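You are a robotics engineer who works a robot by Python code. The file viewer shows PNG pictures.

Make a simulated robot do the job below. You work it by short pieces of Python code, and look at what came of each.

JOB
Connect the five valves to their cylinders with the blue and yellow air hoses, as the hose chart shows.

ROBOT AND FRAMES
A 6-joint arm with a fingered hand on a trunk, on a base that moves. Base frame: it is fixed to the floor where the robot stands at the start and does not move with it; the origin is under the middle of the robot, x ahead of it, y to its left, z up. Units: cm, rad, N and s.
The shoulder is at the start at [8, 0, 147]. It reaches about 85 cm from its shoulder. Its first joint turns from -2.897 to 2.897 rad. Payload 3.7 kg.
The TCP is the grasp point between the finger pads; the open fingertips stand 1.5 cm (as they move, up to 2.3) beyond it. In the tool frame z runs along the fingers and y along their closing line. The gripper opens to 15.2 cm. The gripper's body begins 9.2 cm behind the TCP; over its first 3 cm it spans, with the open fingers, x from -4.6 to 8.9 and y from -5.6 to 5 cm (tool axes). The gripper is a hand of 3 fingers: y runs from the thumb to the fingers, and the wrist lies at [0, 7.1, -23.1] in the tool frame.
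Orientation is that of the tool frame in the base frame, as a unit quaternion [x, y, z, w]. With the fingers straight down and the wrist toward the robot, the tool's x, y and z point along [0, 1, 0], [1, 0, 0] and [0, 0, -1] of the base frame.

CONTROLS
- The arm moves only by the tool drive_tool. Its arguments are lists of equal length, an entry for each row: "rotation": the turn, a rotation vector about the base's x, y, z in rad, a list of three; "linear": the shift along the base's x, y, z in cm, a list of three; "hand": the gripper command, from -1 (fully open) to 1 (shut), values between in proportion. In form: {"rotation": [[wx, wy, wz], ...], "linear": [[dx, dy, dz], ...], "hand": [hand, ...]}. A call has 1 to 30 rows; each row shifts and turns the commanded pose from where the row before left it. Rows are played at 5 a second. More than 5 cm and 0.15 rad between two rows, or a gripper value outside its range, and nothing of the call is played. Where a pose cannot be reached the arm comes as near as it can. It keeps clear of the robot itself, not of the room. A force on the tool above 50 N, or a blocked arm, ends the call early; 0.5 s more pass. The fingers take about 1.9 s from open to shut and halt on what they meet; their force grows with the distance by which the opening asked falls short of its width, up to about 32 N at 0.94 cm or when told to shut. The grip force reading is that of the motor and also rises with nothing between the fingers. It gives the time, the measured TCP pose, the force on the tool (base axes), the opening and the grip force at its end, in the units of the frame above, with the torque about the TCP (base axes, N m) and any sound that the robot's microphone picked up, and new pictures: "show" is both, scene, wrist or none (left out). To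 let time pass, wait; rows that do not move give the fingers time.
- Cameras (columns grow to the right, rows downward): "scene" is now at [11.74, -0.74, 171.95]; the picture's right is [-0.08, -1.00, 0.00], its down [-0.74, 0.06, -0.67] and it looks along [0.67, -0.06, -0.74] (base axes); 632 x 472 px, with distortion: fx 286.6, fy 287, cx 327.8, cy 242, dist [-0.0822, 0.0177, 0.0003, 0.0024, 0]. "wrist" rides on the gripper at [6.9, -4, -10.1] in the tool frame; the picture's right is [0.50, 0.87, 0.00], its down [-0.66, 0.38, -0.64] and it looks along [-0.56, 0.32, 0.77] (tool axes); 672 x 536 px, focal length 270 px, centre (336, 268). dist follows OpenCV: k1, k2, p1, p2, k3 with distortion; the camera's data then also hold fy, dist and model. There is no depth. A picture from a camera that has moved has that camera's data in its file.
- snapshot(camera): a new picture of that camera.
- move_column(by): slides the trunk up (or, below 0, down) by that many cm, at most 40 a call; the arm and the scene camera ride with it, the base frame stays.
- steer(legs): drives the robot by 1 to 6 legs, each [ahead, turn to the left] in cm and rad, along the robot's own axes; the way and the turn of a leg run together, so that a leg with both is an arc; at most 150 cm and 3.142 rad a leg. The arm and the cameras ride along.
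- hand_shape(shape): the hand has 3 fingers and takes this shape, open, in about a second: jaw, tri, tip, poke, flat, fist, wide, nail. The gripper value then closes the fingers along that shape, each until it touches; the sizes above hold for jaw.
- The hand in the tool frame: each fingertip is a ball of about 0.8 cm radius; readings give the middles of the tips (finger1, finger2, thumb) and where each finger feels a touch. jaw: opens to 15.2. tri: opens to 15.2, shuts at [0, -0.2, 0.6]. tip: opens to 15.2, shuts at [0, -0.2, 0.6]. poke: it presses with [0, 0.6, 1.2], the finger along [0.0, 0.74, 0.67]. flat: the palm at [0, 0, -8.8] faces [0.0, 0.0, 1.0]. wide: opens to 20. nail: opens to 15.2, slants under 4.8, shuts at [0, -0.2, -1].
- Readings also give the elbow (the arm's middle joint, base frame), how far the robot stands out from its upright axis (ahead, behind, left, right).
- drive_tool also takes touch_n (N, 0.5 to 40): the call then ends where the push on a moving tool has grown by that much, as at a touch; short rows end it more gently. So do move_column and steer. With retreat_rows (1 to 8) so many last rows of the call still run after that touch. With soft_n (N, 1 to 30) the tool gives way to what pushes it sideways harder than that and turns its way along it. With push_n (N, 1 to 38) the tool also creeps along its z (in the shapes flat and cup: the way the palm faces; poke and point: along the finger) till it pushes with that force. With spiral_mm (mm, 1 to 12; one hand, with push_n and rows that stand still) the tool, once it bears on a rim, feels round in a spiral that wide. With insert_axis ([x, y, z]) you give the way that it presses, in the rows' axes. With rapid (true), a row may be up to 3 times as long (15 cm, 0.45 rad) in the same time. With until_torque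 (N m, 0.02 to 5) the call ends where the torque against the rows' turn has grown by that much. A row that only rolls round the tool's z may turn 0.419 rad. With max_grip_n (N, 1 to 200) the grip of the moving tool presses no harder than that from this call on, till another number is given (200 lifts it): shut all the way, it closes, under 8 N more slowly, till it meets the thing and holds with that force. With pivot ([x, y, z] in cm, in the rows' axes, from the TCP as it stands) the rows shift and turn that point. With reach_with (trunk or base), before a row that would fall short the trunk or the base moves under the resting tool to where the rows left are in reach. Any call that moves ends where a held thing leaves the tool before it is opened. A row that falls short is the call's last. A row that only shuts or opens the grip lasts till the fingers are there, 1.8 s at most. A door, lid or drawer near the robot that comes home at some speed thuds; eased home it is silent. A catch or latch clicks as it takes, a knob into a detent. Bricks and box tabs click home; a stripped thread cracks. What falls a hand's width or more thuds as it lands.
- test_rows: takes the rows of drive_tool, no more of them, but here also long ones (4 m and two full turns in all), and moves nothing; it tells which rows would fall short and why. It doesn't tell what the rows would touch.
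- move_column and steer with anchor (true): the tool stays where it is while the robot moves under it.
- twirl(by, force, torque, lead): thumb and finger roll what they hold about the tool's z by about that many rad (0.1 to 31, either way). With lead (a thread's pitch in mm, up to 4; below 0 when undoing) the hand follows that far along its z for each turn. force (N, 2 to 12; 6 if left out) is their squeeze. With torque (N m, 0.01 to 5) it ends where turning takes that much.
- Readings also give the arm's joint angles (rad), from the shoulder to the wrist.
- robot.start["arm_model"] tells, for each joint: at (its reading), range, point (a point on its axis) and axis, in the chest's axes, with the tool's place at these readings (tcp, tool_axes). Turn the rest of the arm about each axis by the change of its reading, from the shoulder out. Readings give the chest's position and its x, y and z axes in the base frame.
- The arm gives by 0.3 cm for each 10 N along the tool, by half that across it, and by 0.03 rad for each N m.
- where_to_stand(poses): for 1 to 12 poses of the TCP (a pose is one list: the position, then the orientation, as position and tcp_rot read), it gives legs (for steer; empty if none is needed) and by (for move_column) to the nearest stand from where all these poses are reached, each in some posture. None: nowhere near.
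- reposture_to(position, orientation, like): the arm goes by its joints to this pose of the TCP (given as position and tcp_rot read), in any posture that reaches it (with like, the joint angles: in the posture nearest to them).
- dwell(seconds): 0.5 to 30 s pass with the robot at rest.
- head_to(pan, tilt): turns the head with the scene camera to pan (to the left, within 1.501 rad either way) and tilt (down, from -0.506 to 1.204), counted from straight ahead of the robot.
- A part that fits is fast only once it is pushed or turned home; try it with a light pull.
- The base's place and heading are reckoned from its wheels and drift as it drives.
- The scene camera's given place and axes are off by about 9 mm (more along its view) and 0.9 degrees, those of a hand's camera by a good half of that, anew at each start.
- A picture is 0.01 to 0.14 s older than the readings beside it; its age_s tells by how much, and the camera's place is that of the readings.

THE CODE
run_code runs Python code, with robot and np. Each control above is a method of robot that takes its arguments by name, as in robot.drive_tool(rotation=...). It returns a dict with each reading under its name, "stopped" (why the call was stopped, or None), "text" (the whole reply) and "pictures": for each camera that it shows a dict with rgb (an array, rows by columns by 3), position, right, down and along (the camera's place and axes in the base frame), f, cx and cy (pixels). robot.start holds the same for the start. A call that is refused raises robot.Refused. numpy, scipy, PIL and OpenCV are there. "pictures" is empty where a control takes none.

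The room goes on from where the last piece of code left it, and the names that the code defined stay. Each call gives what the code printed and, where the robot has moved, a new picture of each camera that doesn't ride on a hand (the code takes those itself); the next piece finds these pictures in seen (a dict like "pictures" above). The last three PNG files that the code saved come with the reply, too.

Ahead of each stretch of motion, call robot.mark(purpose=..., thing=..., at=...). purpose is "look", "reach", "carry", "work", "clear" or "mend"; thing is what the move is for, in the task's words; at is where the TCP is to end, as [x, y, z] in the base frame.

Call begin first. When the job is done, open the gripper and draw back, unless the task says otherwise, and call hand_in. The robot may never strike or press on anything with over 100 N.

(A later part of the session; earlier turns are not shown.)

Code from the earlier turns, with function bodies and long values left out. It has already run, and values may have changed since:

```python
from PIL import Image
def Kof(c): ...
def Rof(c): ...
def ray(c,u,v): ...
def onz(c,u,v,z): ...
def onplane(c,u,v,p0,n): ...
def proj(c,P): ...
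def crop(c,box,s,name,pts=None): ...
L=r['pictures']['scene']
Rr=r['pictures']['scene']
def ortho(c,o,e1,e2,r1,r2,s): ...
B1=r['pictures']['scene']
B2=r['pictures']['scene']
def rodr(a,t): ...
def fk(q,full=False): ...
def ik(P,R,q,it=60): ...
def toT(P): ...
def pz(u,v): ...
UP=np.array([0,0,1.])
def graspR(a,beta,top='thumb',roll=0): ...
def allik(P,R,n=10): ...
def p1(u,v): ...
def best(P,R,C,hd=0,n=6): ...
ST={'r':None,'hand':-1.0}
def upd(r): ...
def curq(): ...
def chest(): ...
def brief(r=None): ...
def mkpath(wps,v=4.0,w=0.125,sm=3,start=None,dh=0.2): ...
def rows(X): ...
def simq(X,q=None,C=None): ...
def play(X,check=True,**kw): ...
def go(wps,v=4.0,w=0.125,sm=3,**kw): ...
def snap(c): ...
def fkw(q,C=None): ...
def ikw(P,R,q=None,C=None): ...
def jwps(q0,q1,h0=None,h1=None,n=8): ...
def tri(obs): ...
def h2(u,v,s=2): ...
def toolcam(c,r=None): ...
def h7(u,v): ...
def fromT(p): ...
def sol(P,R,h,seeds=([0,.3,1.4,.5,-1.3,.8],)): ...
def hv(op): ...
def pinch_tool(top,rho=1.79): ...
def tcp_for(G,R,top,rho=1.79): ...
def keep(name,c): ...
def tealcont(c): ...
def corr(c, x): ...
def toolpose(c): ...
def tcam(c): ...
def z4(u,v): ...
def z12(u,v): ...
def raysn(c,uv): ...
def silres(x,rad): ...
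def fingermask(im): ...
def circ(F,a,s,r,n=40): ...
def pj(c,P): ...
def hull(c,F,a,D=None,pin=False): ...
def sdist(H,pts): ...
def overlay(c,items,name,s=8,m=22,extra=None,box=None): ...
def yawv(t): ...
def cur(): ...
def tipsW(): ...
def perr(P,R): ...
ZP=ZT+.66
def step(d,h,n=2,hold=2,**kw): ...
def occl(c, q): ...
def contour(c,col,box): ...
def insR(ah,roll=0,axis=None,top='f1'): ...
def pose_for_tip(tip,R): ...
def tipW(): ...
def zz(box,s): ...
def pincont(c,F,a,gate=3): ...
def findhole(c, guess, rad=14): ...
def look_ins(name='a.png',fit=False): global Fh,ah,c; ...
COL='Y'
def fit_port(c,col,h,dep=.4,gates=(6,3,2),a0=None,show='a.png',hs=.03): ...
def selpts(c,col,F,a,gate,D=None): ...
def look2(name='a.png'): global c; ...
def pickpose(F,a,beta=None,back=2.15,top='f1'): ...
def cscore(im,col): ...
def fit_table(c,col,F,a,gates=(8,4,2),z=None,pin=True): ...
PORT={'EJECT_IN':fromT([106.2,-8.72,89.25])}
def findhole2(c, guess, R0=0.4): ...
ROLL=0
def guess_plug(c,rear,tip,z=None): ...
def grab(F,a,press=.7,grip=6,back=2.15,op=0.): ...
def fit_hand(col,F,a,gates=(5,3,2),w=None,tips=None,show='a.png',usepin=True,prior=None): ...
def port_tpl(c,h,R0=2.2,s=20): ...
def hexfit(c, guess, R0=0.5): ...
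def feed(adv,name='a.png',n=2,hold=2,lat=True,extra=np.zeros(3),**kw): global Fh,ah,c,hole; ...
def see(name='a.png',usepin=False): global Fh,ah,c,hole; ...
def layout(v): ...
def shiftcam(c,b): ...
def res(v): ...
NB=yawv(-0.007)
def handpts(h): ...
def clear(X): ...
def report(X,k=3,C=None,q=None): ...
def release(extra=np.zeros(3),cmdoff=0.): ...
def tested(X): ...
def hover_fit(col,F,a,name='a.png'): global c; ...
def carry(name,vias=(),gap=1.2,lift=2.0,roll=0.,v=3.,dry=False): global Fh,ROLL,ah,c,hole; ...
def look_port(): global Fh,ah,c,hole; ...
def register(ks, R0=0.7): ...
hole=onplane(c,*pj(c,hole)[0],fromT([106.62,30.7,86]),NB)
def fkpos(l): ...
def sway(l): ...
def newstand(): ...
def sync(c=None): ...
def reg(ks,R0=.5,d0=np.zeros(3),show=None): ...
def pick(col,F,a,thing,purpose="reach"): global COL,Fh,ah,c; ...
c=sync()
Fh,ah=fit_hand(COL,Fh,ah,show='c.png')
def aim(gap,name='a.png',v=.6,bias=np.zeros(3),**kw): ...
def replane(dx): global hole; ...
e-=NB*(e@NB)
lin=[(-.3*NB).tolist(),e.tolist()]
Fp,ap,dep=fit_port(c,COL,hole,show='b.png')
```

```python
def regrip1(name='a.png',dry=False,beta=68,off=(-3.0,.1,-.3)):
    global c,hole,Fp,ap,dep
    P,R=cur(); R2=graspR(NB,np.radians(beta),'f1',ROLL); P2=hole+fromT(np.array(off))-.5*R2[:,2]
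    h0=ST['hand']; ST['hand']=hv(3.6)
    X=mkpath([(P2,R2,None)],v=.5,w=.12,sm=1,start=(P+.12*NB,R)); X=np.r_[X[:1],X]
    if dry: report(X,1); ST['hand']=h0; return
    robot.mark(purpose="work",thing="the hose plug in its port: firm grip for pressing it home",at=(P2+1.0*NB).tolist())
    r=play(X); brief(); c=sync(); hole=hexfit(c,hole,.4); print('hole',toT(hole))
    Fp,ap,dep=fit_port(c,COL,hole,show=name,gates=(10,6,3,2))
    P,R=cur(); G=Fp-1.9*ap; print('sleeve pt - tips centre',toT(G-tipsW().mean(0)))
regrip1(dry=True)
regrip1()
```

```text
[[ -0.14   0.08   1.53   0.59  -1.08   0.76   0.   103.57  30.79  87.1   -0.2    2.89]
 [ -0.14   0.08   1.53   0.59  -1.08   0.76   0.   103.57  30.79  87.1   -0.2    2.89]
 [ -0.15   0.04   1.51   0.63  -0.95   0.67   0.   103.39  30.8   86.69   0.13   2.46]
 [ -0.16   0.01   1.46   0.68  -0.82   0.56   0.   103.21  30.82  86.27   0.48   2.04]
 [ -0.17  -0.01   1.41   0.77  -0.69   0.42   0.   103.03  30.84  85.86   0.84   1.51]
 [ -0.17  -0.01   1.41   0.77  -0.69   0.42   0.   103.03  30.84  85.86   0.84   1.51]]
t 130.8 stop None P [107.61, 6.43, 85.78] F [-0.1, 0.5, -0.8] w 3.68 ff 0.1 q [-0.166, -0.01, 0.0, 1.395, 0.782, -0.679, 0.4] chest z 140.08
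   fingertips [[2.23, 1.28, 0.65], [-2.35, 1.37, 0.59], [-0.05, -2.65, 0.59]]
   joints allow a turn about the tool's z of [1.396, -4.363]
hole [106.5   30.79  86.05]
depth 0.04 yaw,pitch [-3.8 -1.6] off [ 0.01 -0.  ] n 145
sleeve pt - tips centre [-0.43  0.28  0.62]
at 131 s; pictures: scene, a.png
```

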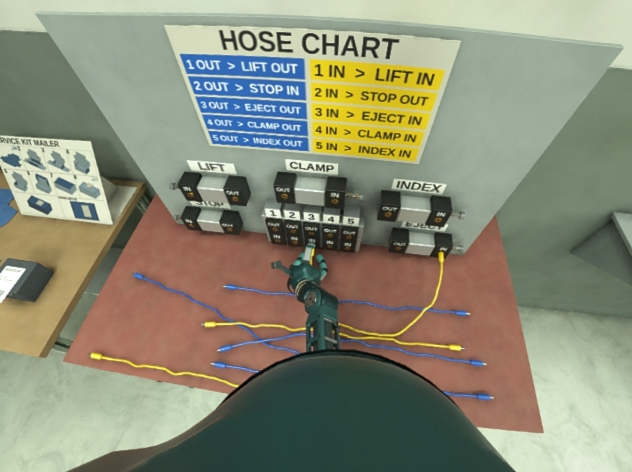

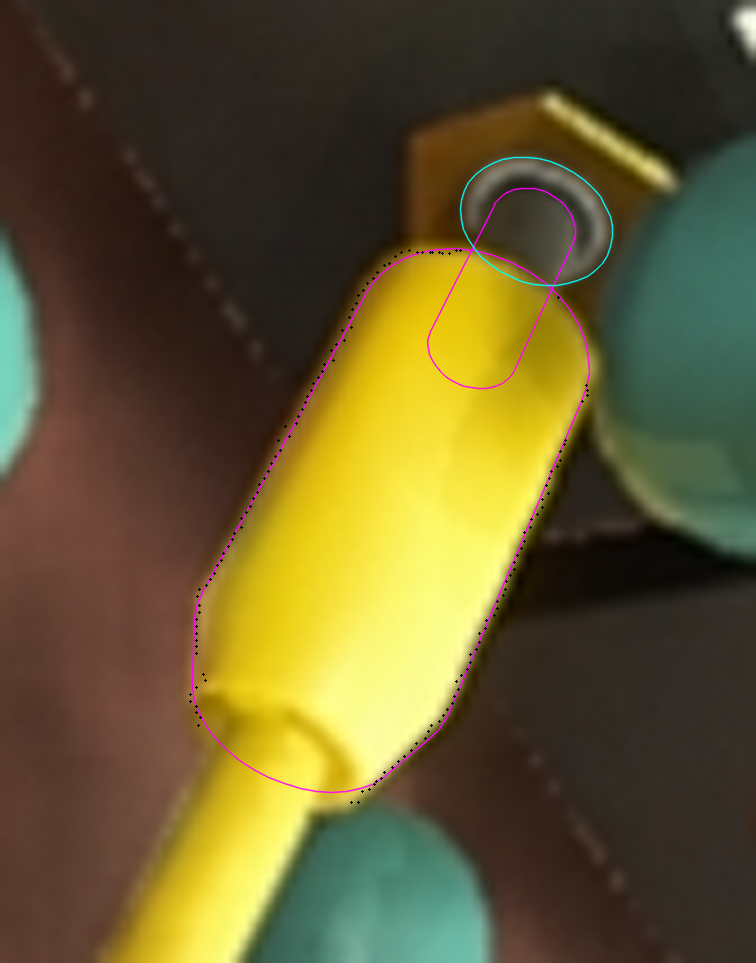

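```python
def regrip2(name='a.png',d=None,up=.2):
    global c,hole,Fh,ah
    d=np.zeros(3) if d is None else d
    lin=[(d/2).tolist()]*2+[[0,0,0]]+[(up*UP).tolist()]+[[0,0,0]]
    r=upd(robot.drive_tool(rotation=[[0,0,0]]*5,linear=lin,hand=[1.]*5,max_grip_n=20)); ST['hand']=1.; brief()
    c=sync(); P,R=cur(); Fh,ah=fit_hand(COL,R.T@(hole-1.1*NB-P),R.T@NB,usepin=False,show=None)
    hole=hexfit(c,hole,.3); print('hole',toT(hole),'tip-hole',toT(tipW()-hole),'axis',toT(R@ah),'tipsC-hole',toT(tipsW().mean(0)-hole))
    overlay(c,[(P+R@Fh,R@ah)],name,9,box=(290,180,400,295),extra=[circ(hole,NB,0,.31)])
regrip2(d=fromT([-.15,.05,.3]),up=.2)
```

```text
t 132.3 stop None P [107.45, 6.58, 86.44] F [0.7, -0.3, 0.3] w 1.01 ff 13.1 q [-0.168, -0.019, 0.0, 1.431, 0.759, -0.698, 0.431] chest z 140.08
   fingertips [[0.95, 0.56, 0.55], [-1.39, 0.85, 0.63], [0.03, -1.27, 0.58]]
   touch [[0.33, 0.3, 0.9], [-0.99, 0.4, 0.53], [-0.21, -0.63, 0.64]]
   joints allow a turn about the tool's z of [1.396, -4.363]
inhand F [0.4  0.3  2.41] a [0.4  0.17 0.9 ] beta 64.7 lat 2.9 d [1.35 1.31 1.3 ] back [1.42 2.23 2.07] n 64 0 rms 0.23
hole [106.5   30.79  86.07] tip-hole [0.26 0.05 0.03] axis [1.   0.04 0.07] tipsC-hole [-2.96 -0.04  0.07]
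at 132 s; pictures: scene, a.png
```

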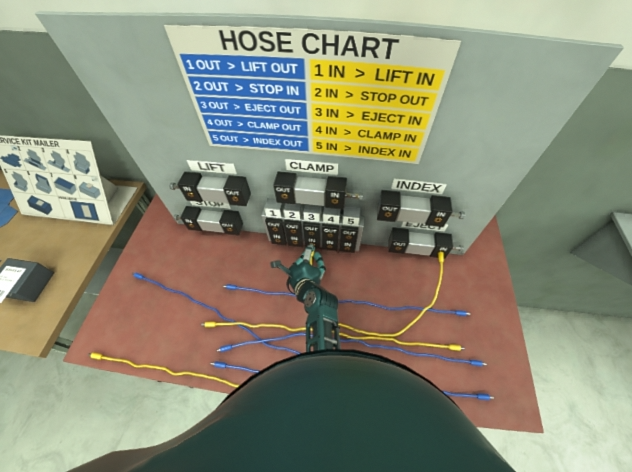

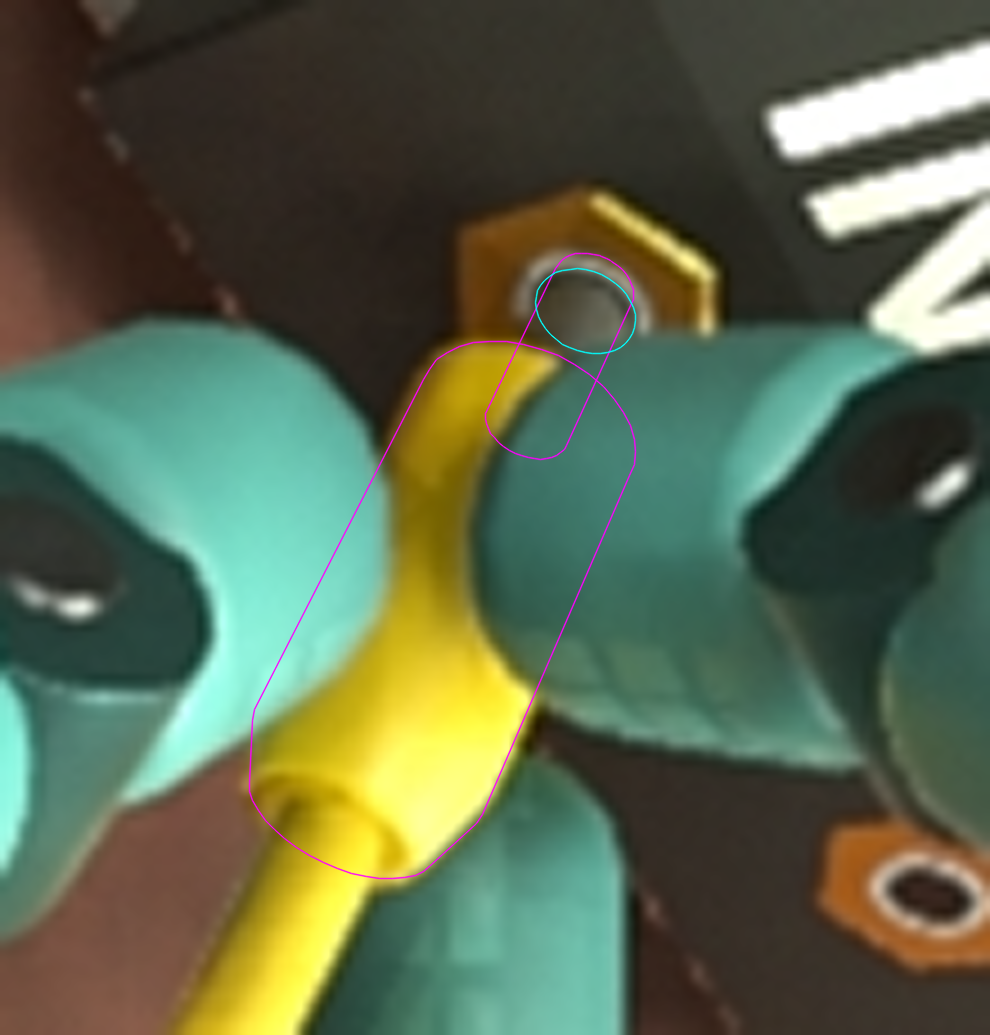

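```python
def push(tot=2.1,dz=.15,dy=0.,n=8,name='a.png',lim=19):
    d=tot*NB+dz*UP+dy*np.cross(UP,NB)
    r=upd(robot.drive_tool(rotation=[[0,0,0]]*(n+2),linear=[(d/n).tolist()]*n+[[0,0,0]]*2,hand=[1.]*(n+2),touch_n=lim)); brief(); see(name); return r
robot.mark(purpose="work",thing="press the yellow hose's plug home in valve 3 IN",at=(cur()[0]+1.1*NB).tolist())
r=push()
```

```text
t 134.4 stop stopped in row 8: the force on the tool changed by as much as was asked; the commanded pose now lies on the row's line, as far along as the tool got P [108.02, 6.59, 86.54] F [-4.1, 4.2, 4.8] w 1.06 ff 19.3 q [-0.164, 0.0, 0.0, 1.41, 0.764, -0.7, 0.424] chest z 140.02
   fingertips [[0.75, 0.57, 0.4], [-1.26, 0.79, 0.6], [0.08, -1.22, 0.55]]
   touch [[0.37, 0.31, 0.95], [-1.0, 0.41, 0.55], [-0.19, -0.72, 0.54]]
   joints allow a turn about the tool's z of [1.396, -4.363]
   stopped in row 8 the force on the tool changed by as much as was asked; the commanded pose now lies on the row's line, as far along as the tool got
inhand F [0.25 0.3  2.31] a [0.32 0.18 0.93] beta 68.3 lat 0.2 d [1.23 1.23 1.25] back [1.57 1.99 1.97] n 44 0 rms 0.23
hole [106.5   30.83  86.03] tip-hole [ 0.72 -0.01  0.04] axis [ 1.   -0.    0.01] F [-4.95  3.15  4.8 ]
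at 134 s; pictures: scene, a.png
```

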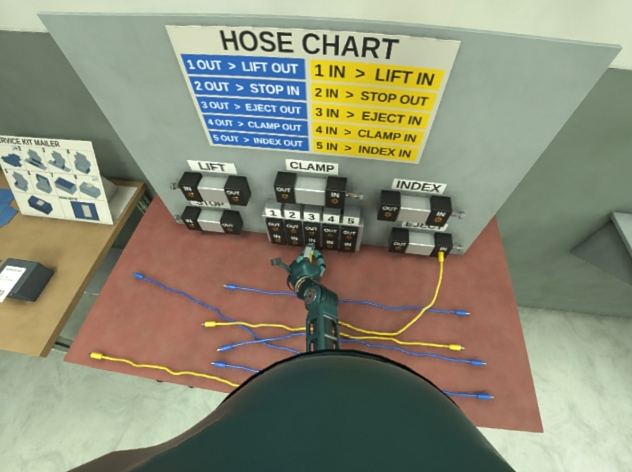

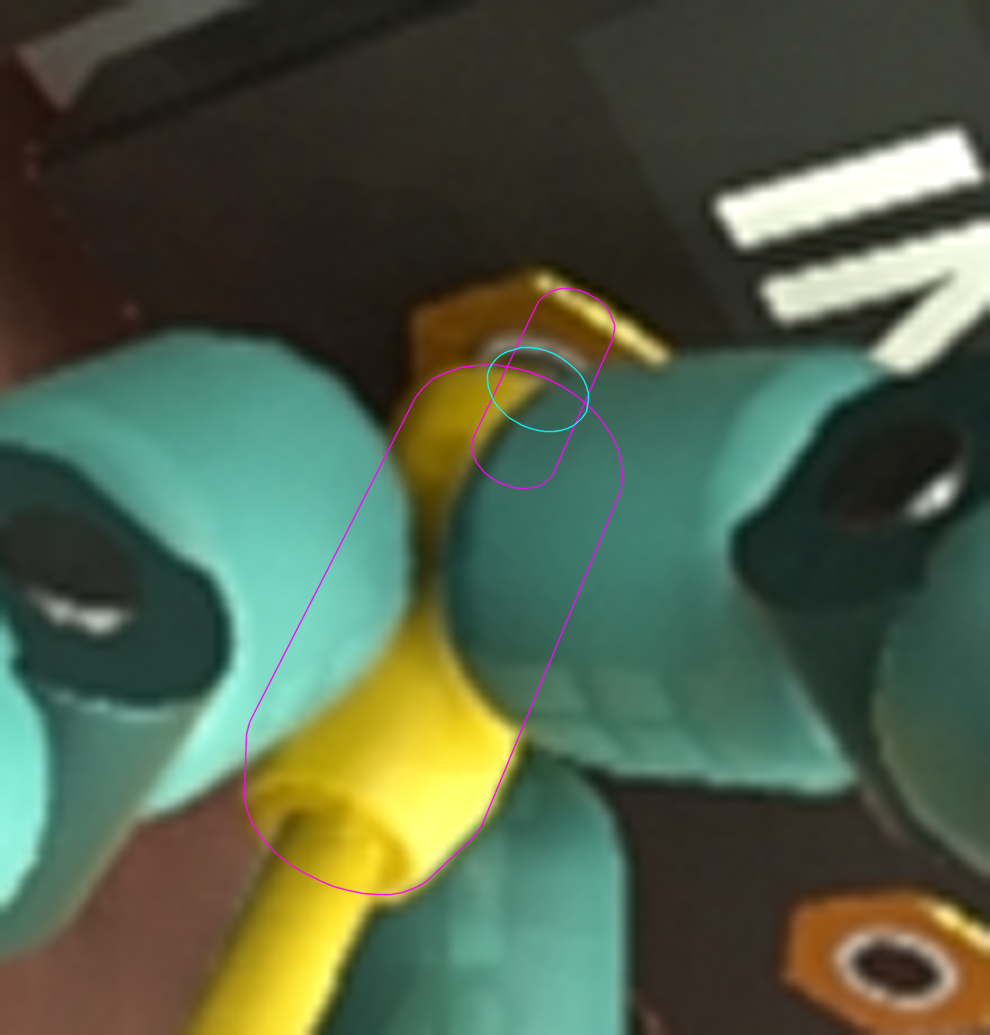

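```python
lat=fromT([0,.15,.25]); d=1.5*NB+.1*UP; n=6
r=upd(robot.drive_tool(rotation=[[0,0,0]]*(n+3),linear=[lat.tolist()]+[(d/n).tolist()]*n+[[0,0,0]]*2,hand=[1.]*(n+3),max_grip_n=26)); brief(); see()
```

```text
t 136.2 stop None P [108.55, 6.49, 86.71] F [-17.9, 5.0, 3.8] w 1.13 ff 25.9 q [-0.162, 0.026, 0.0, 1.391, 0.756, -0.714, 0.438] chest z 139.96
   mean force [-18.3, 5.05, 5.11]
   fingertips [[0.73, 0.34, 0.41], [-1.28, 0.73, 0.46], [0.06, -1.15, 0.48]]
   touch [[0.45, 0.46, 0.99], [-1.03, 0.41, 0.5], [-0.09, -0.74, 0.5]]
   joints allow a turn about the tool's z of [1.396, -4.363]
   heard snap
inhand F [0.22 0.32 2.22] a [0.32 0.2  0.93] beta 67.9 lat -0.7 d [1.12 1.18 1.19] back [1.5  2.02 1.95] n 42 0 rms 0.35
hole [106.5   30.85  86.05] tip-hole [ 1.18 -0.02  0.17] axis [ 1.   -0.02  0.  ] F [-18.97   0.75   5.11]
at 136 s; pictures: scene, a.png
```

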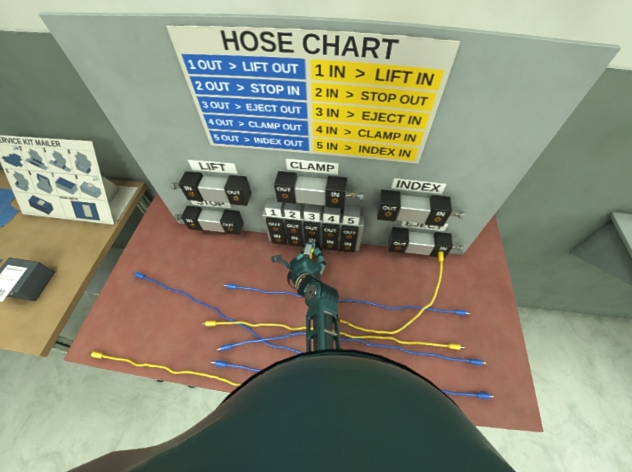

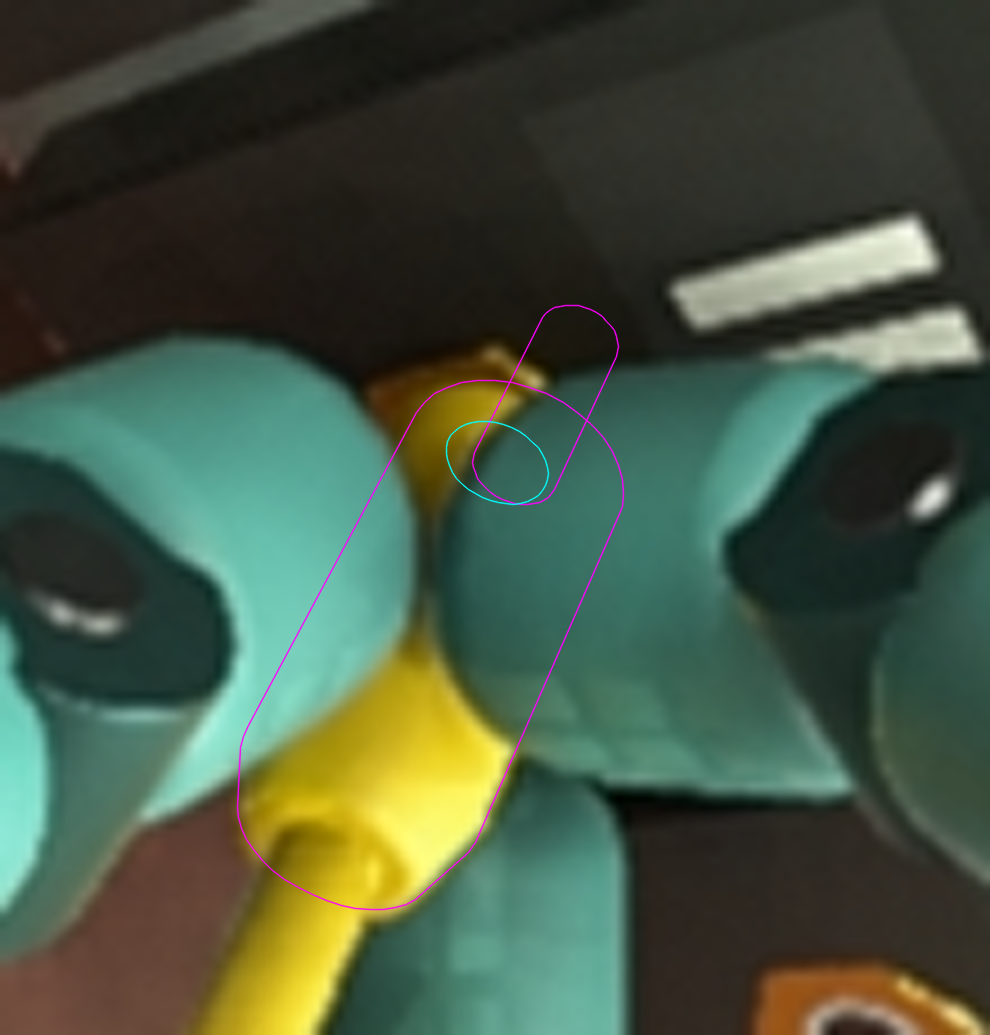

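```python
def pullcheck(F=7.5,name='a.png'):
    f=np.array(ST['r'].get('mean force',ST['r']['force'])); fa=-(f@NB); lat=f+fa*NB
    d=-(fa+F)/15.*NB+lat*.03
    r=upd(robot.drive_tool(rotation=[[0,0,0]]*6,linear=[(d/4).tolist()]*4+[[0,0,0]]*2,hand=[1.]*6)); brief(); see(name); return r
robot.mark(purpose="work",thing="light pull on the yellow hose's plug in valve 3 IN",at=cur()[0].tolist())
pullcheck()
Image.fromarray(robot.start['pictures']['scene']['rgb']).resize((1264,944),Image.BICUBIC).save('b.png')
Image.fromarray(robot.start['pictures']['wrist']['rgb']).save('c.png')
```

```text
t 137.5 stop None P [108.48, 6.43, 86.81] F [6.8, -2.0, -4.0] w 1.08 ff 26.0 q [-0.171, 0.002, 0.0, 1.429, 0.742, -0.709, 0.457] chest z 139.97
   mean force [6.39, -1.65, -3.57]
   fingertips [[0.73, 0.34, 0.41], [-1.4, 0.77, 0.62], [0.06, -1.15, 0.48]]
   touch [[0.18, 0.28, 0.78], [-0.96, 0.46, 0.55], [-0.18, -0.74, 0.45]]
   joints allow a turn about the tool's z of [1.396, -4.363]
inhand F [0.27 0.35 2.41] a [0.35 0.18 0.92] beta 66.8 lat 0.9 d [1.18 1.24 1.23] back [1.68 2.15 2.12] n 39 0 rms 0.39
hole [106.5   30.77  86.05] tip-hole [1.2  0.05 0.33] axis [1.   0.01 0.03] F [ 6.6  -0.15 -3.57]
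at 138 s; pictures: scene, a.png, b.png, c.png
```

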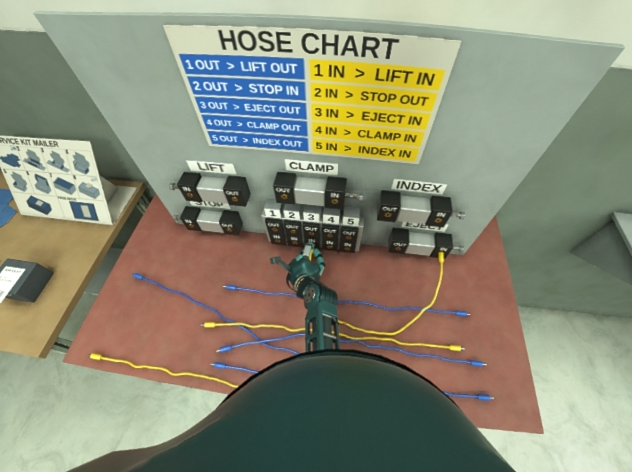

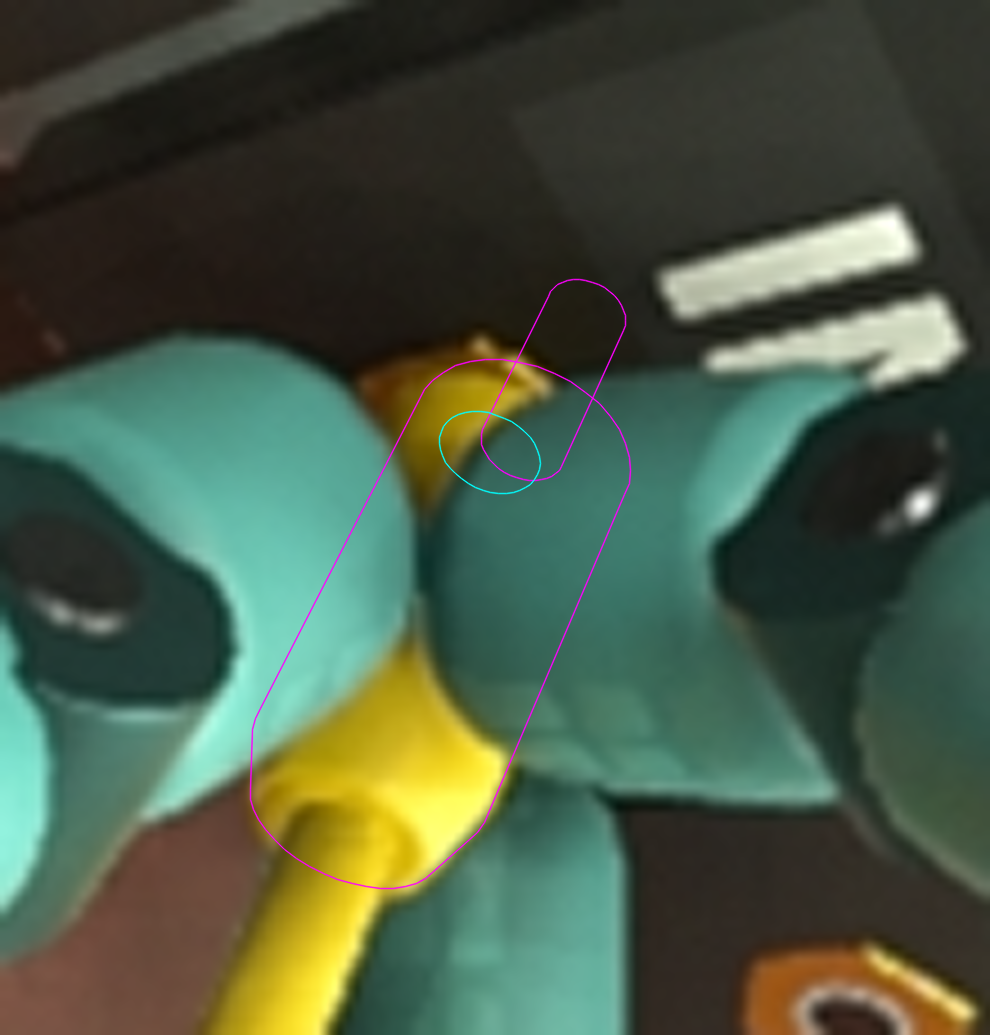

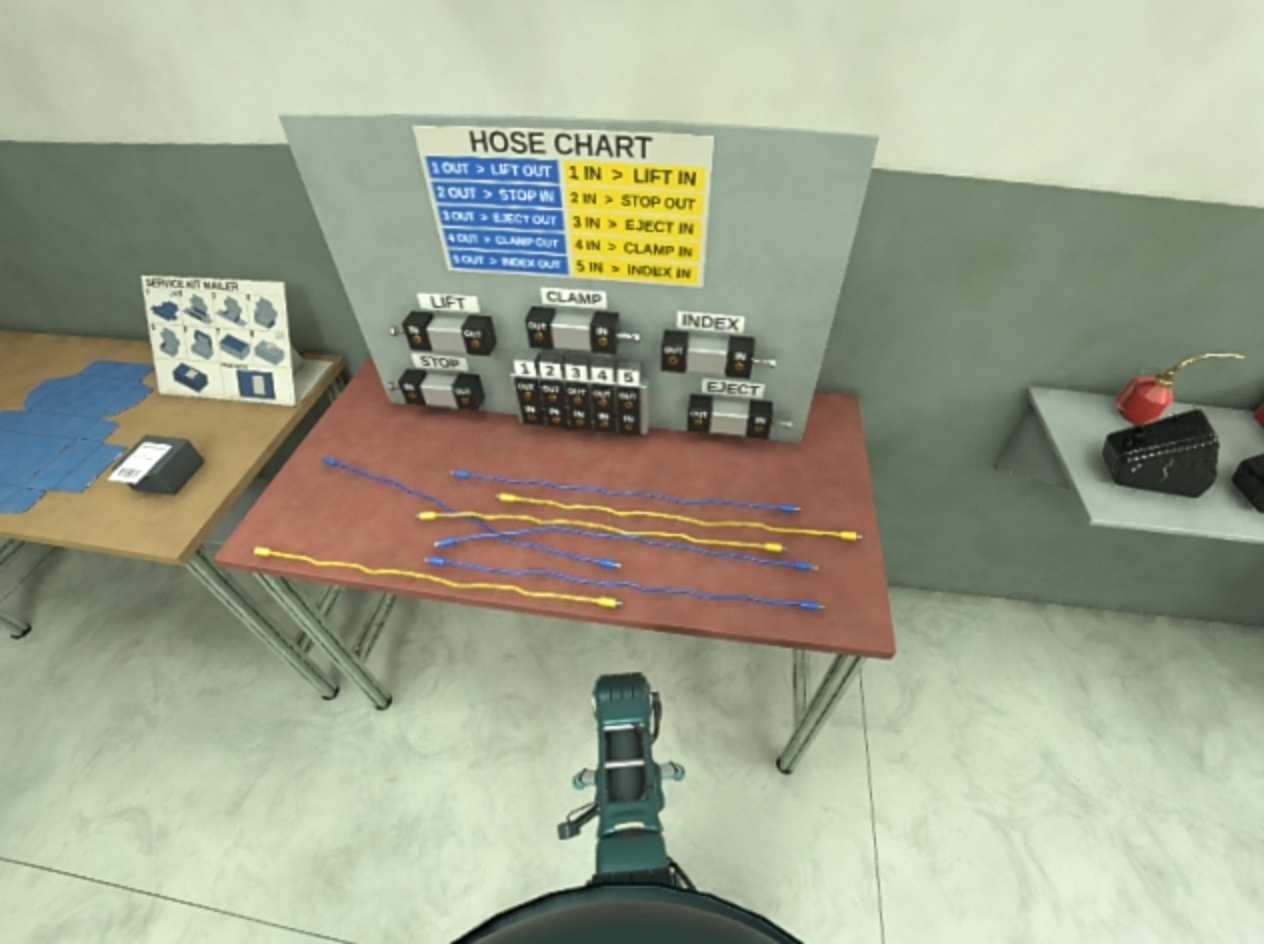

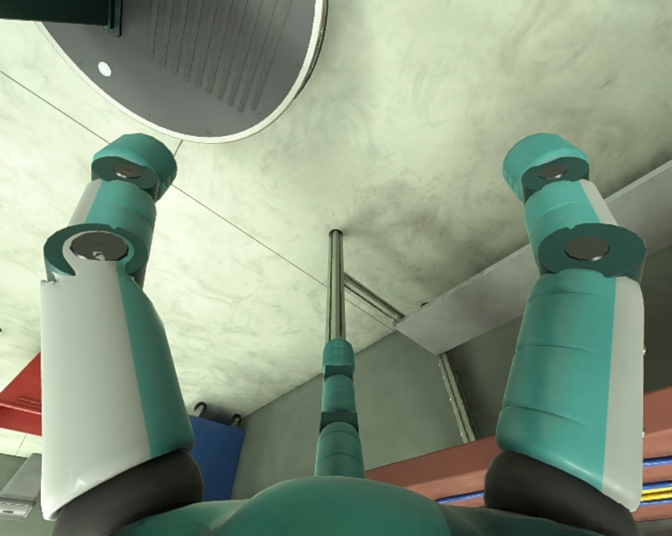

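```python
C,Rb=chest()
print(robot.start['arm_model'])
EST={'B1L':((90.5,54.3),90),'B1R':((90.3,-16.9),-90),'Y2L':((78,60),90),'Y2R':((80,-15),-90),'B2L':((72,53),100),'B2R':((76.5,-20),-95),'B3L':((89,88),75),'B3R':((71,18),-100),'B4L':((67.5,53),90),'B4R':((68.3,-21),-90),'Y3L':((64,89),90),'Y3R':((63.5,17),-90)}
seeds=[[0,.3,1.4,.5,-1.3,.8],[0,0,1.4,1.2,-1.5,0],[0,0,1.4,-.8,-1.3,2.0],[0,0,1.4,-1.5,-1.3,2.5]]
for k,(p_,an) in EST.items():
    P,R=pickpose(fromT([*p_,ZP]),yawv(np.radians(an)))
    print(k,[ (h,None if sol(P,R,h,seeds) is None else sol(P,R,h,seeds).round(2).tolist()) for h in (134,140,146)])
Fh0,ah0=np.array([.35,.19,2.3]),np.array([.53,.3,.79]); ah0/=np.linalg.norm(ah0)
for k,h_ in PORT.items():
    R=insR(ah0); P=h_-R@(Fh0+1.3*ah0)
    print(k,[ (h,None if sol(P,R,h,seeds) is None else sol(P,R,h,seeds).round(2).tolist()) for h in (134,140,146)])
```

```text
{'at': [0.00035, 0.12968, 0.0, 1.15785, 0.00017, -1.98549, 0.00052], 'range': [[-2.86234, 2.86234], [-1.15192, 2.16421], [0.0, 0.0], [0.03491, 2.56563], [-2.86234, 2.86234], [-2.00713, 0.95993], [-3.00197, 3.00197]], 'point': [[8.0, 0.0, 9.83], [8.0, 0.0, 0.01], [9.32, 0.0, -10.15], [15.89, 0.0, -33.38], [22.95, -0.01, -39.09], [40.04, -0.01, -44.06], [35.54, -0.01, -49.43]], 'axis': [[0.0, 0.0, -1.0], [-0.0004, -1.0, 0.0], [0.0, 0.0, 0.0], [-0.0004, -1.0, 0.0], [0.9602, -0.0004, -0.2794], [-0.0005, -1.0, -0.0002], [-0.6426, 0.0004, -0.7662]], 'slides': [False, False, False, False, False, False, False], 'tcp': [32.97, -0.01, -67.12], 'tool_axes': [[0.0008, 1.0, -0.0001], [1.0, -0.0008, 0.0002], [0.0002, -0.0001, -1.0]]}
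B1L [(134, [-0.36, 0.45, 1.1, 0.69, -1.93, -0.34]), (140, [-0.36, 0.54, 0.7, 0.65, -1.69, -0.53]), (146, None)]
B1R [(134, [0.57, 0.13, 1.58, -0.08, -0.92, 1.78]), (140, [0.57, 0.15, 1.32, -0.1, -0.69, 1.81]), (146, [0.57, 0.23, 0.96, -0.16, -0.41, 1.88])]
Y2L [(134, [-0.63, 0.17, 1.52, 0.78, -1.85, -0.02]), (140, [-0.63, 0.2, 1.25, 0.75, -1.68, -0.19]), (146, [-0.63, 0.29, 0.87, 0.75, -1.46, -0.39])]
Y2R [(134, [0.73, -0.15, 1.88, 0.06, -0.95, 1.58]), (140, [0.73, -0.13, 1.64, 0.07, -0.73, 1.56]), (146, [0.73, -0.08, 1.34, 0.11, -0.49, 1.53])]
B2L [(134, None), (140, [-0.53, 0.02, 1.47, 0.68, -1.89, -0.37]), (146, [-0.53, 0.09, 1.15, 0.65, -1.69, -0.53])]
B2R [(134, [0.9, -0.09, 1.82, 0.13, -0.96, 1.48]), (140, [0.9, -0.07, 1.58, 0.16, -0.74, 1.44]), (146, [0.9, -0.02, 1.28, 0.23, -0.5, 1.35])]
B3L [(134, None), (140, None), (146, None)]
B3R [(134, None), (140, None), (146, None)]
B4L [(134, [-0.65, -0.2, 1.93, 0.79, -1.86, 0.03]), (140, [-0.65, -0.19, 1.69, 0.76, -1.7, -0.14]), (146, [-0.65, -0.13, 1.4, 0.75, -1.53, -0.3])]
B4R [(134, [1.28, -0.19, 1.92, 0.48, -1.1, 0.97]), (140, [1.28, -0.17, 1.67, 0.55, -0.9, 0.84]), (146, [1.28, -0.11, 1.38, 0.68, -0.71, 0.65])]
Y3L [(134, None), (140, None), (146, None)]
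Y3R [(134, None), (140, None), (146, None)]
EJECT_IN [(134, [0.84, 0.53, 1.2, 0.77, -1.82, 0.11]), (140, [0.84, 0.56, 0.94, 0.75, -1.64, -0.07]), (146, [0.84, 0.78, 0.24, 0.78, -1.29, -0.4])]
LIFT_IN [(134, [-0.87, 0.74, 1.42, 0.04, -1.4, 1.65]), (140, [-0.87, 0.67, 1.32, 0.04, -1.22, 1.64]), (146, [-0.87, 0.63, 1.16, 0.04, -1.03, 1.64])]
LIFT_OUT [(134, [-0.66, 0.51, 1.88, 0.18, -1.64, 1.52]), (140, [-0.66, 0.41, 1.78, 0.18, -1.45, 1.48]), (146, [-0.66, 0.35, 1.65, 0.19, -1.26, 1.45])]
STOP_IN [(134, [-0.94, 0.89, 0.5, -0.02, -0.63, 1.73]), (140, None), (146, None)]
STOP_OUT [(134, [-0.77, 0.44, 1.36, 0.12, -1.05, 1.52]), (140, [-0.77, 0.45, 1.13, 0.14, -0.82, 1.48]), (146, [-0.77, 0.52, 0.76, 0.21, -0.53, 1.4])]
CLAMP_OUT [(134, [-0.33, 0.44, 2.19, 0.42, -1.93, 1.4]), (140, [-0.33, 0.3, 2.11, 0.4, -1.73, 1.31]), (146, [-0.33, 0.2, 1.99, 0.39, -1.53, 1.23])]
CLAMP_IN [(134, None), (140, [0.06, 0.26, 2.19, 0.65, -1.88, 1.1]), (146, [0.06, 0.15, 2.06, 0.62, -1.7, 0.96])]
INDEX_OUT [(134, None), (140, [0.47, 0.29, 1.99, 0.82, -1.96, 0.76]), (146, [0.47, 0.21, 1.86, 0.77, -1.8, 0.6])]
INDEX_IN [(134, None), (140, None), (146, [0.74, 0.41, 1.54, 0.81, -1.9, 0.33])]
EJECT_OUT [(134, [0.61, 0.27, 1.64, 0.78, -1.78, 0.39]), (140, [0.61, 0.25, 1.43, 0.76, -1.62, 0.23]), (146, [0.61, 0.28, 1.16, 0.77, -1.45, 0.07])]
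1OUT [(134, [-0.46, 0.21, 1.83, 0.32, -1.35, 1.28]), (140, [-0.46, 0.17, 1.65, 0.35, -1.14, 1.2]), (146, [-0.46, 0.17, 1.43, 0.39, -0.93, 1.1])]
2OUT [(134, [-0.31, 0.15, 1.91, 0.41, -1.42, 1.16]), (140, [-0.31, 0.11, 1.73, 0.44, -1.21, 1.06]), (146, [-0.31, 0.11, 1.51, 0.49, -1.01, 0.95])]
3OUT [(134, [-0.14, 0.12, 1.96, 0.51, -1.49, 1.03]), (140, [-0.14, 0.07, 1.78, 0.53, -1.3, 0.92]), (146, [-0.14, 0.07, 1.56, 0.57, -1.1, 0.8])]
4OUT [(134, [0.03, 0.11, 1.97, 0.59, -1.57, 0.91]), (140, [0.03, 0.06, 1.79, 0.61, -1.39, 0.78]), (146, [0.03, 0.06, 1.57, 0.64, -1.2, 0.64])]
5OUT [(134, [0.2, 0.12, 1.95, 0.67, -1.66, 0.78]), (140, [0.2, 0.08, 1.77, 0.67, -1.48, 0.64]), (146, [0.2, 0.07, 1.55, 0.7, -1.31, 0.5])]
1IN [(134, [-0.46, 0.17, 1.65, 0.35, -1.13, 1.2]), (140, [-0.46, 0.17, 1.42, 0.4, -0.92, 1.1]), (146, [-0.46, 0.22, 1.11, 0.5, -0.69, 0.95])]
2IN [(134, [-0.31, 0.11, 1.73, 0.44, -1.21, 1.06]), (140, [-0.31, 0.11, 1.5, 0.49, -1.0, 0.95]), (146, [-0.31, 0.15, 1.21, 0.59, -0.79, 0.79])]
3IN [(134, [-0.14, 0.07, 1.77, 0.53, -1.29, 0.92]), (140, [-0.14, 0.07, 1.55, 0.57, -1.1, 0.79]), (146, [-0.14, 0.11, 1.27, 0.67, -0.9, 0.62])]
4IN [(134, [0.03, 0.06, 1.79, 0.61, -1.38, 0.77]), (140, [0.03, 0.06, 1.56, 0.65, -1.2, 0.64]), (146, [0.03, 0.1, 1.28, 0.72, -1.01, 0.46])]
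5IN [(134, [0.2, 0.08, 1.76, 0.67, -1.48, 0.64]), (140, [0.2, 0.07, 1.54, 0.7, -1.3, 0.49]), (146, [0.2, 0.11, 1.26, 0.76, -1.12, 0.32])]
at 138 s; pictures: none, as the robot has not moved
```

```python
def findpics(o,path,depth=0,out=None):
    out=[] if out is None else out
    if isinstance(o,dict):
        if 'rgb' in o and 'position' in o: out.append((path,o)); return out
        if depth<3:
            for k,v in list(o.items()): findpics(v,f'{path}[{k!r}]',depth+1,out)
    elif isinstance(o,(list,tuple)) and depth<3 and len(o)<100:
        for i,v in enumerate(o): findpics(v,f'{path}[{i}]',depth+1,out)
    return out
PICS=[]
for k,v in list(globals().items()):
    if k.startswith('_') or k in('PICS',): continue
    findpics(v,k,0,PICS)
for p_,o in PICS: print(p_,o['rgb'].shape,toT(np.array(o['position'])).round(0),toT(np.array(o['along'])).round(2))
```

```text
seen['scene'] (472, 632, 3) [ 58.  21. 164.] [ 0.54  0.07 -0.84]
p['scene'] (472, 632, 3) [ 12.   2. 172.] [ 0.67  0.1  -0.74]
p['wrist'] (536, 672, 3) [27. 13. 90.] [ 0.44 -0.47 -0.77]
c (536, 672, 3) [97. 38. 94.] [ 0.59 -0.56 -0.58]
S0 (472, 632, 3) [ 12.   2. 172.] [ 0.67  0.1  -0.74]
W0 (536, 672, 3) [27. 13. 90.] [ 0.44 -0.47 -0.77]
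L (472, 632, 3) [  4.  10. 174.] [ 0.11  0.82 -0.57]
Rr (472, 632, 3) [  8.  -8. 174.] [ 0.4  -0.72 -0.57]
B1 (472, 632, 3) [ -4. -10. 174.] [-0.49 -0.66 -0.57]
B2 (472, 632, 3) [-11.  -1. 174.] [-0.82  0.12 -0.57]
S1 (472, 632, 3) [ 10.   5. 172.] [ 0.62  0.23 -0.75]
W1 (536, 672, 3) [15. 26. 90.] [ 0.63 -0.16 -0.76]
s (472, 632, 3) [ 59.  21. 162.] [ 0.54  0.05 -0.84]
ST['w'] (536, 672, 3) [96. 38. 94.] [ 0.59 -0.57 -0.58]
Wa (536, 672, 3) [ 46.  20. 111.] [-0.16 -0.62 -0.76]
S2 (472, 632, 3) [ 58.  21. 171.] [ 0.54  0.07 -0.84]
W2 (536, 672, 3) [ 94.   1. 111.] [-0.56 -0.31 -0.77]
w (536, 672, 3) [ 92. -20.  99.] [-0.56 -0.35 -0.75]
T2 (536, 672, 3) [  8.  -2. -10.] [-0.62  0.19  0.76]
T0 (536, 672, 3) [  8.  -2. -10.] [-0.62  0.19  0.77]
VIEWS['W2'][0] (536, 672, 3) [ 94.   1. 111.] [-0.56 -0.31 -0.77]
VIEWS['W3'][0] (536, 672, 3) [ 92. -20.  99.] [-0.56 -0.35 -0.75]
VIEWS['W0'][0] (536, 672, 3) [27. 13. 90.] [ 0.44 -0.47 -0.77]
VIEWS['Wa'][0] (536, 672, 3) [ 46.  20. 111.] [-0.16 -0.62 -0.76]
VIEWS['W4'][0] (536, 672, 3) [ 92. -21.  93.] [-0.56 -0.44 -0.71]
VIEWS['W5'][0] (536, 672, 3) [ 92. -21.  93.] [-0.56 -0.43 -0.71]
VIEWS['W6'][0] (536, 672, 3) [ 92. -21.  94.] [-0.56 -0.43 -0.71]
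VIEWS['W7'][0] (536, 672, 3) [ 91. -21.  93.] [-0.56 -0.44 -0.71]
VIEWS['W8'][0] (536, 672, 3) [ 91. -21.  96.] [-0.56 -0.43 -0.71]
VIEWS['W9'][0] (536, 672, 3) [ 90.  -0. 101.] [ 0.49 -0.53 -0.69]
VIEWS['W10'][0] (536, 672, 3) [ 95.  -2. 100.] [ 0.48 -0.54 -0.7 ]
VIEWS['W11'][0] (536, 672, 3) [96. -2. 99.] [ 0.49 -0.52 -0.7 ]
VIEWS['W12'][0] (536, 672, 3) [96. -3. 99.] [ 0.49 -0.52 -0.7 ]
VIEWS['W13'][0] (536, 672, 3) [ 97.  -3. 100.] [ 0.49 -0.52 -0.7 ]
VIEWS['W14'][0] (536, 672, 3) [97. -2. 99.] [ 0.49 -0.52 -0.7 ]
VIEWS['W15'][0] (536, 672, 3) [95. -2. 96.] [ 0.61 -0.56 -0.56]
VIEWS['H3'][0] (536, 672, 3) [102.  -4.  95.] [-0.05 -0.7  -0.71]
W3 (536, 672, 3) [ 92. -20.  99.] [-0.56 -0.35 -0.75]
TC0 (536, 672, 3) [  8.  -2. -10.] [-0.62  0.19  0.76]
rr['pictures']['wrist'] (536, 672, 3) [95. -2. 96.] [ 0.61 -0.56 -0.56]
tcs[0] (536, 672, 3) [  8.  -2. -10.] [-0.62  0.19  0.77]
tcs[1] (536, 672, 3) [  8.  -2. -10.] [-0.62  0.19  0.76]
tcs[2] (536, 672, 3) [  8.  -2. -10.] [-0.62  0.19  0.76]
tcs[3] (536, 672, 3) [  8.  -2. -10.] [-0.61  0.19  0.77]
c3 (536, 672, 3) [ 91. -20.  98.] [-0.55 -0.35 -0.76]
c2 (536, 672, 3) [ 93.   1. 110.] [-0.55 -0.31 -0.77]
tc (536, 672, 3) [  7.  -2. -10.] [-0.61  0.18  0.77]
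W7 (536, 672, 3) [ 91. -21.  93.] [-0.56 -0.44 -0.71]
c7 (536, 672, 3) [ 91. -21.  92.] [-0.55 -0.44 -0.71]
cs_[0] (536, 672, 3) [ 91. -21.  93.] [-0.55 -0.44 -0.71]
cs_[1] (536, 672, 3) [ 91. -21.  93.] [-0.55 -0.44 -0.71]
cs_[2] (536, 672, 3) [ 91. -21.  93.] [-0.55 -0.43 -0.71]
S3 (472, 632, 3) [ 58.  21. 165.] [ 0.54  0.07 -0.84]
known[0][0] (472, 632, 3) [ 58.  21. 171.] [ 0.54  0.07 -0.84]
known[1][0] (472, 632, 3) [ 58.  21. 171.] [ 0.54  0.07 -0.84]
known[2][0] (472, 632, 3) [ 58.  21. 171.] [ 0.54  0.07 -0.84]
known[3][0] (472, 632, 3) [ 58.  21. 171.] [ 0.54  0.07 -0.84]
known[4][0] (472, 632, 3) [ 58.  21. 171.] [ 0.54  0.07 -0.84]
s_ (472, 632, 3) [ 58.  21. 165.] [ 0.54  0.07 -0.84]
obs9[0] (536, 672, 3) [ 90.  -1. 100.] [ 0.5  -0.53 -0.69]
c10 (536, 672, 3) [95. -2. 99.] [ 0.48 -0.53 -0.7 ]
S4 (472, 632, 3) [ 58.  21. 160.] [ 0.54  0.07 -0.84]
cs4 (472, 632, 3) [ 59.  21. 158.] [ 0.54  0.05 -0.84]
at 138 s; pictures: none, as the robot has not moved
```

```python
crop(L,(0,0,632,472),2.5,'a.png'); crop(Rr,(0,0,632,472),2.5,'b.png')
Image.fromarray(np.vstack([crop(B1,(0,0,632,380),2.2,None),crop(B2,(0,0,632,380),2.2,None)])).save('c.png')
```

```text
at 138 s; pictures: a.png, b.png, c.png
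```

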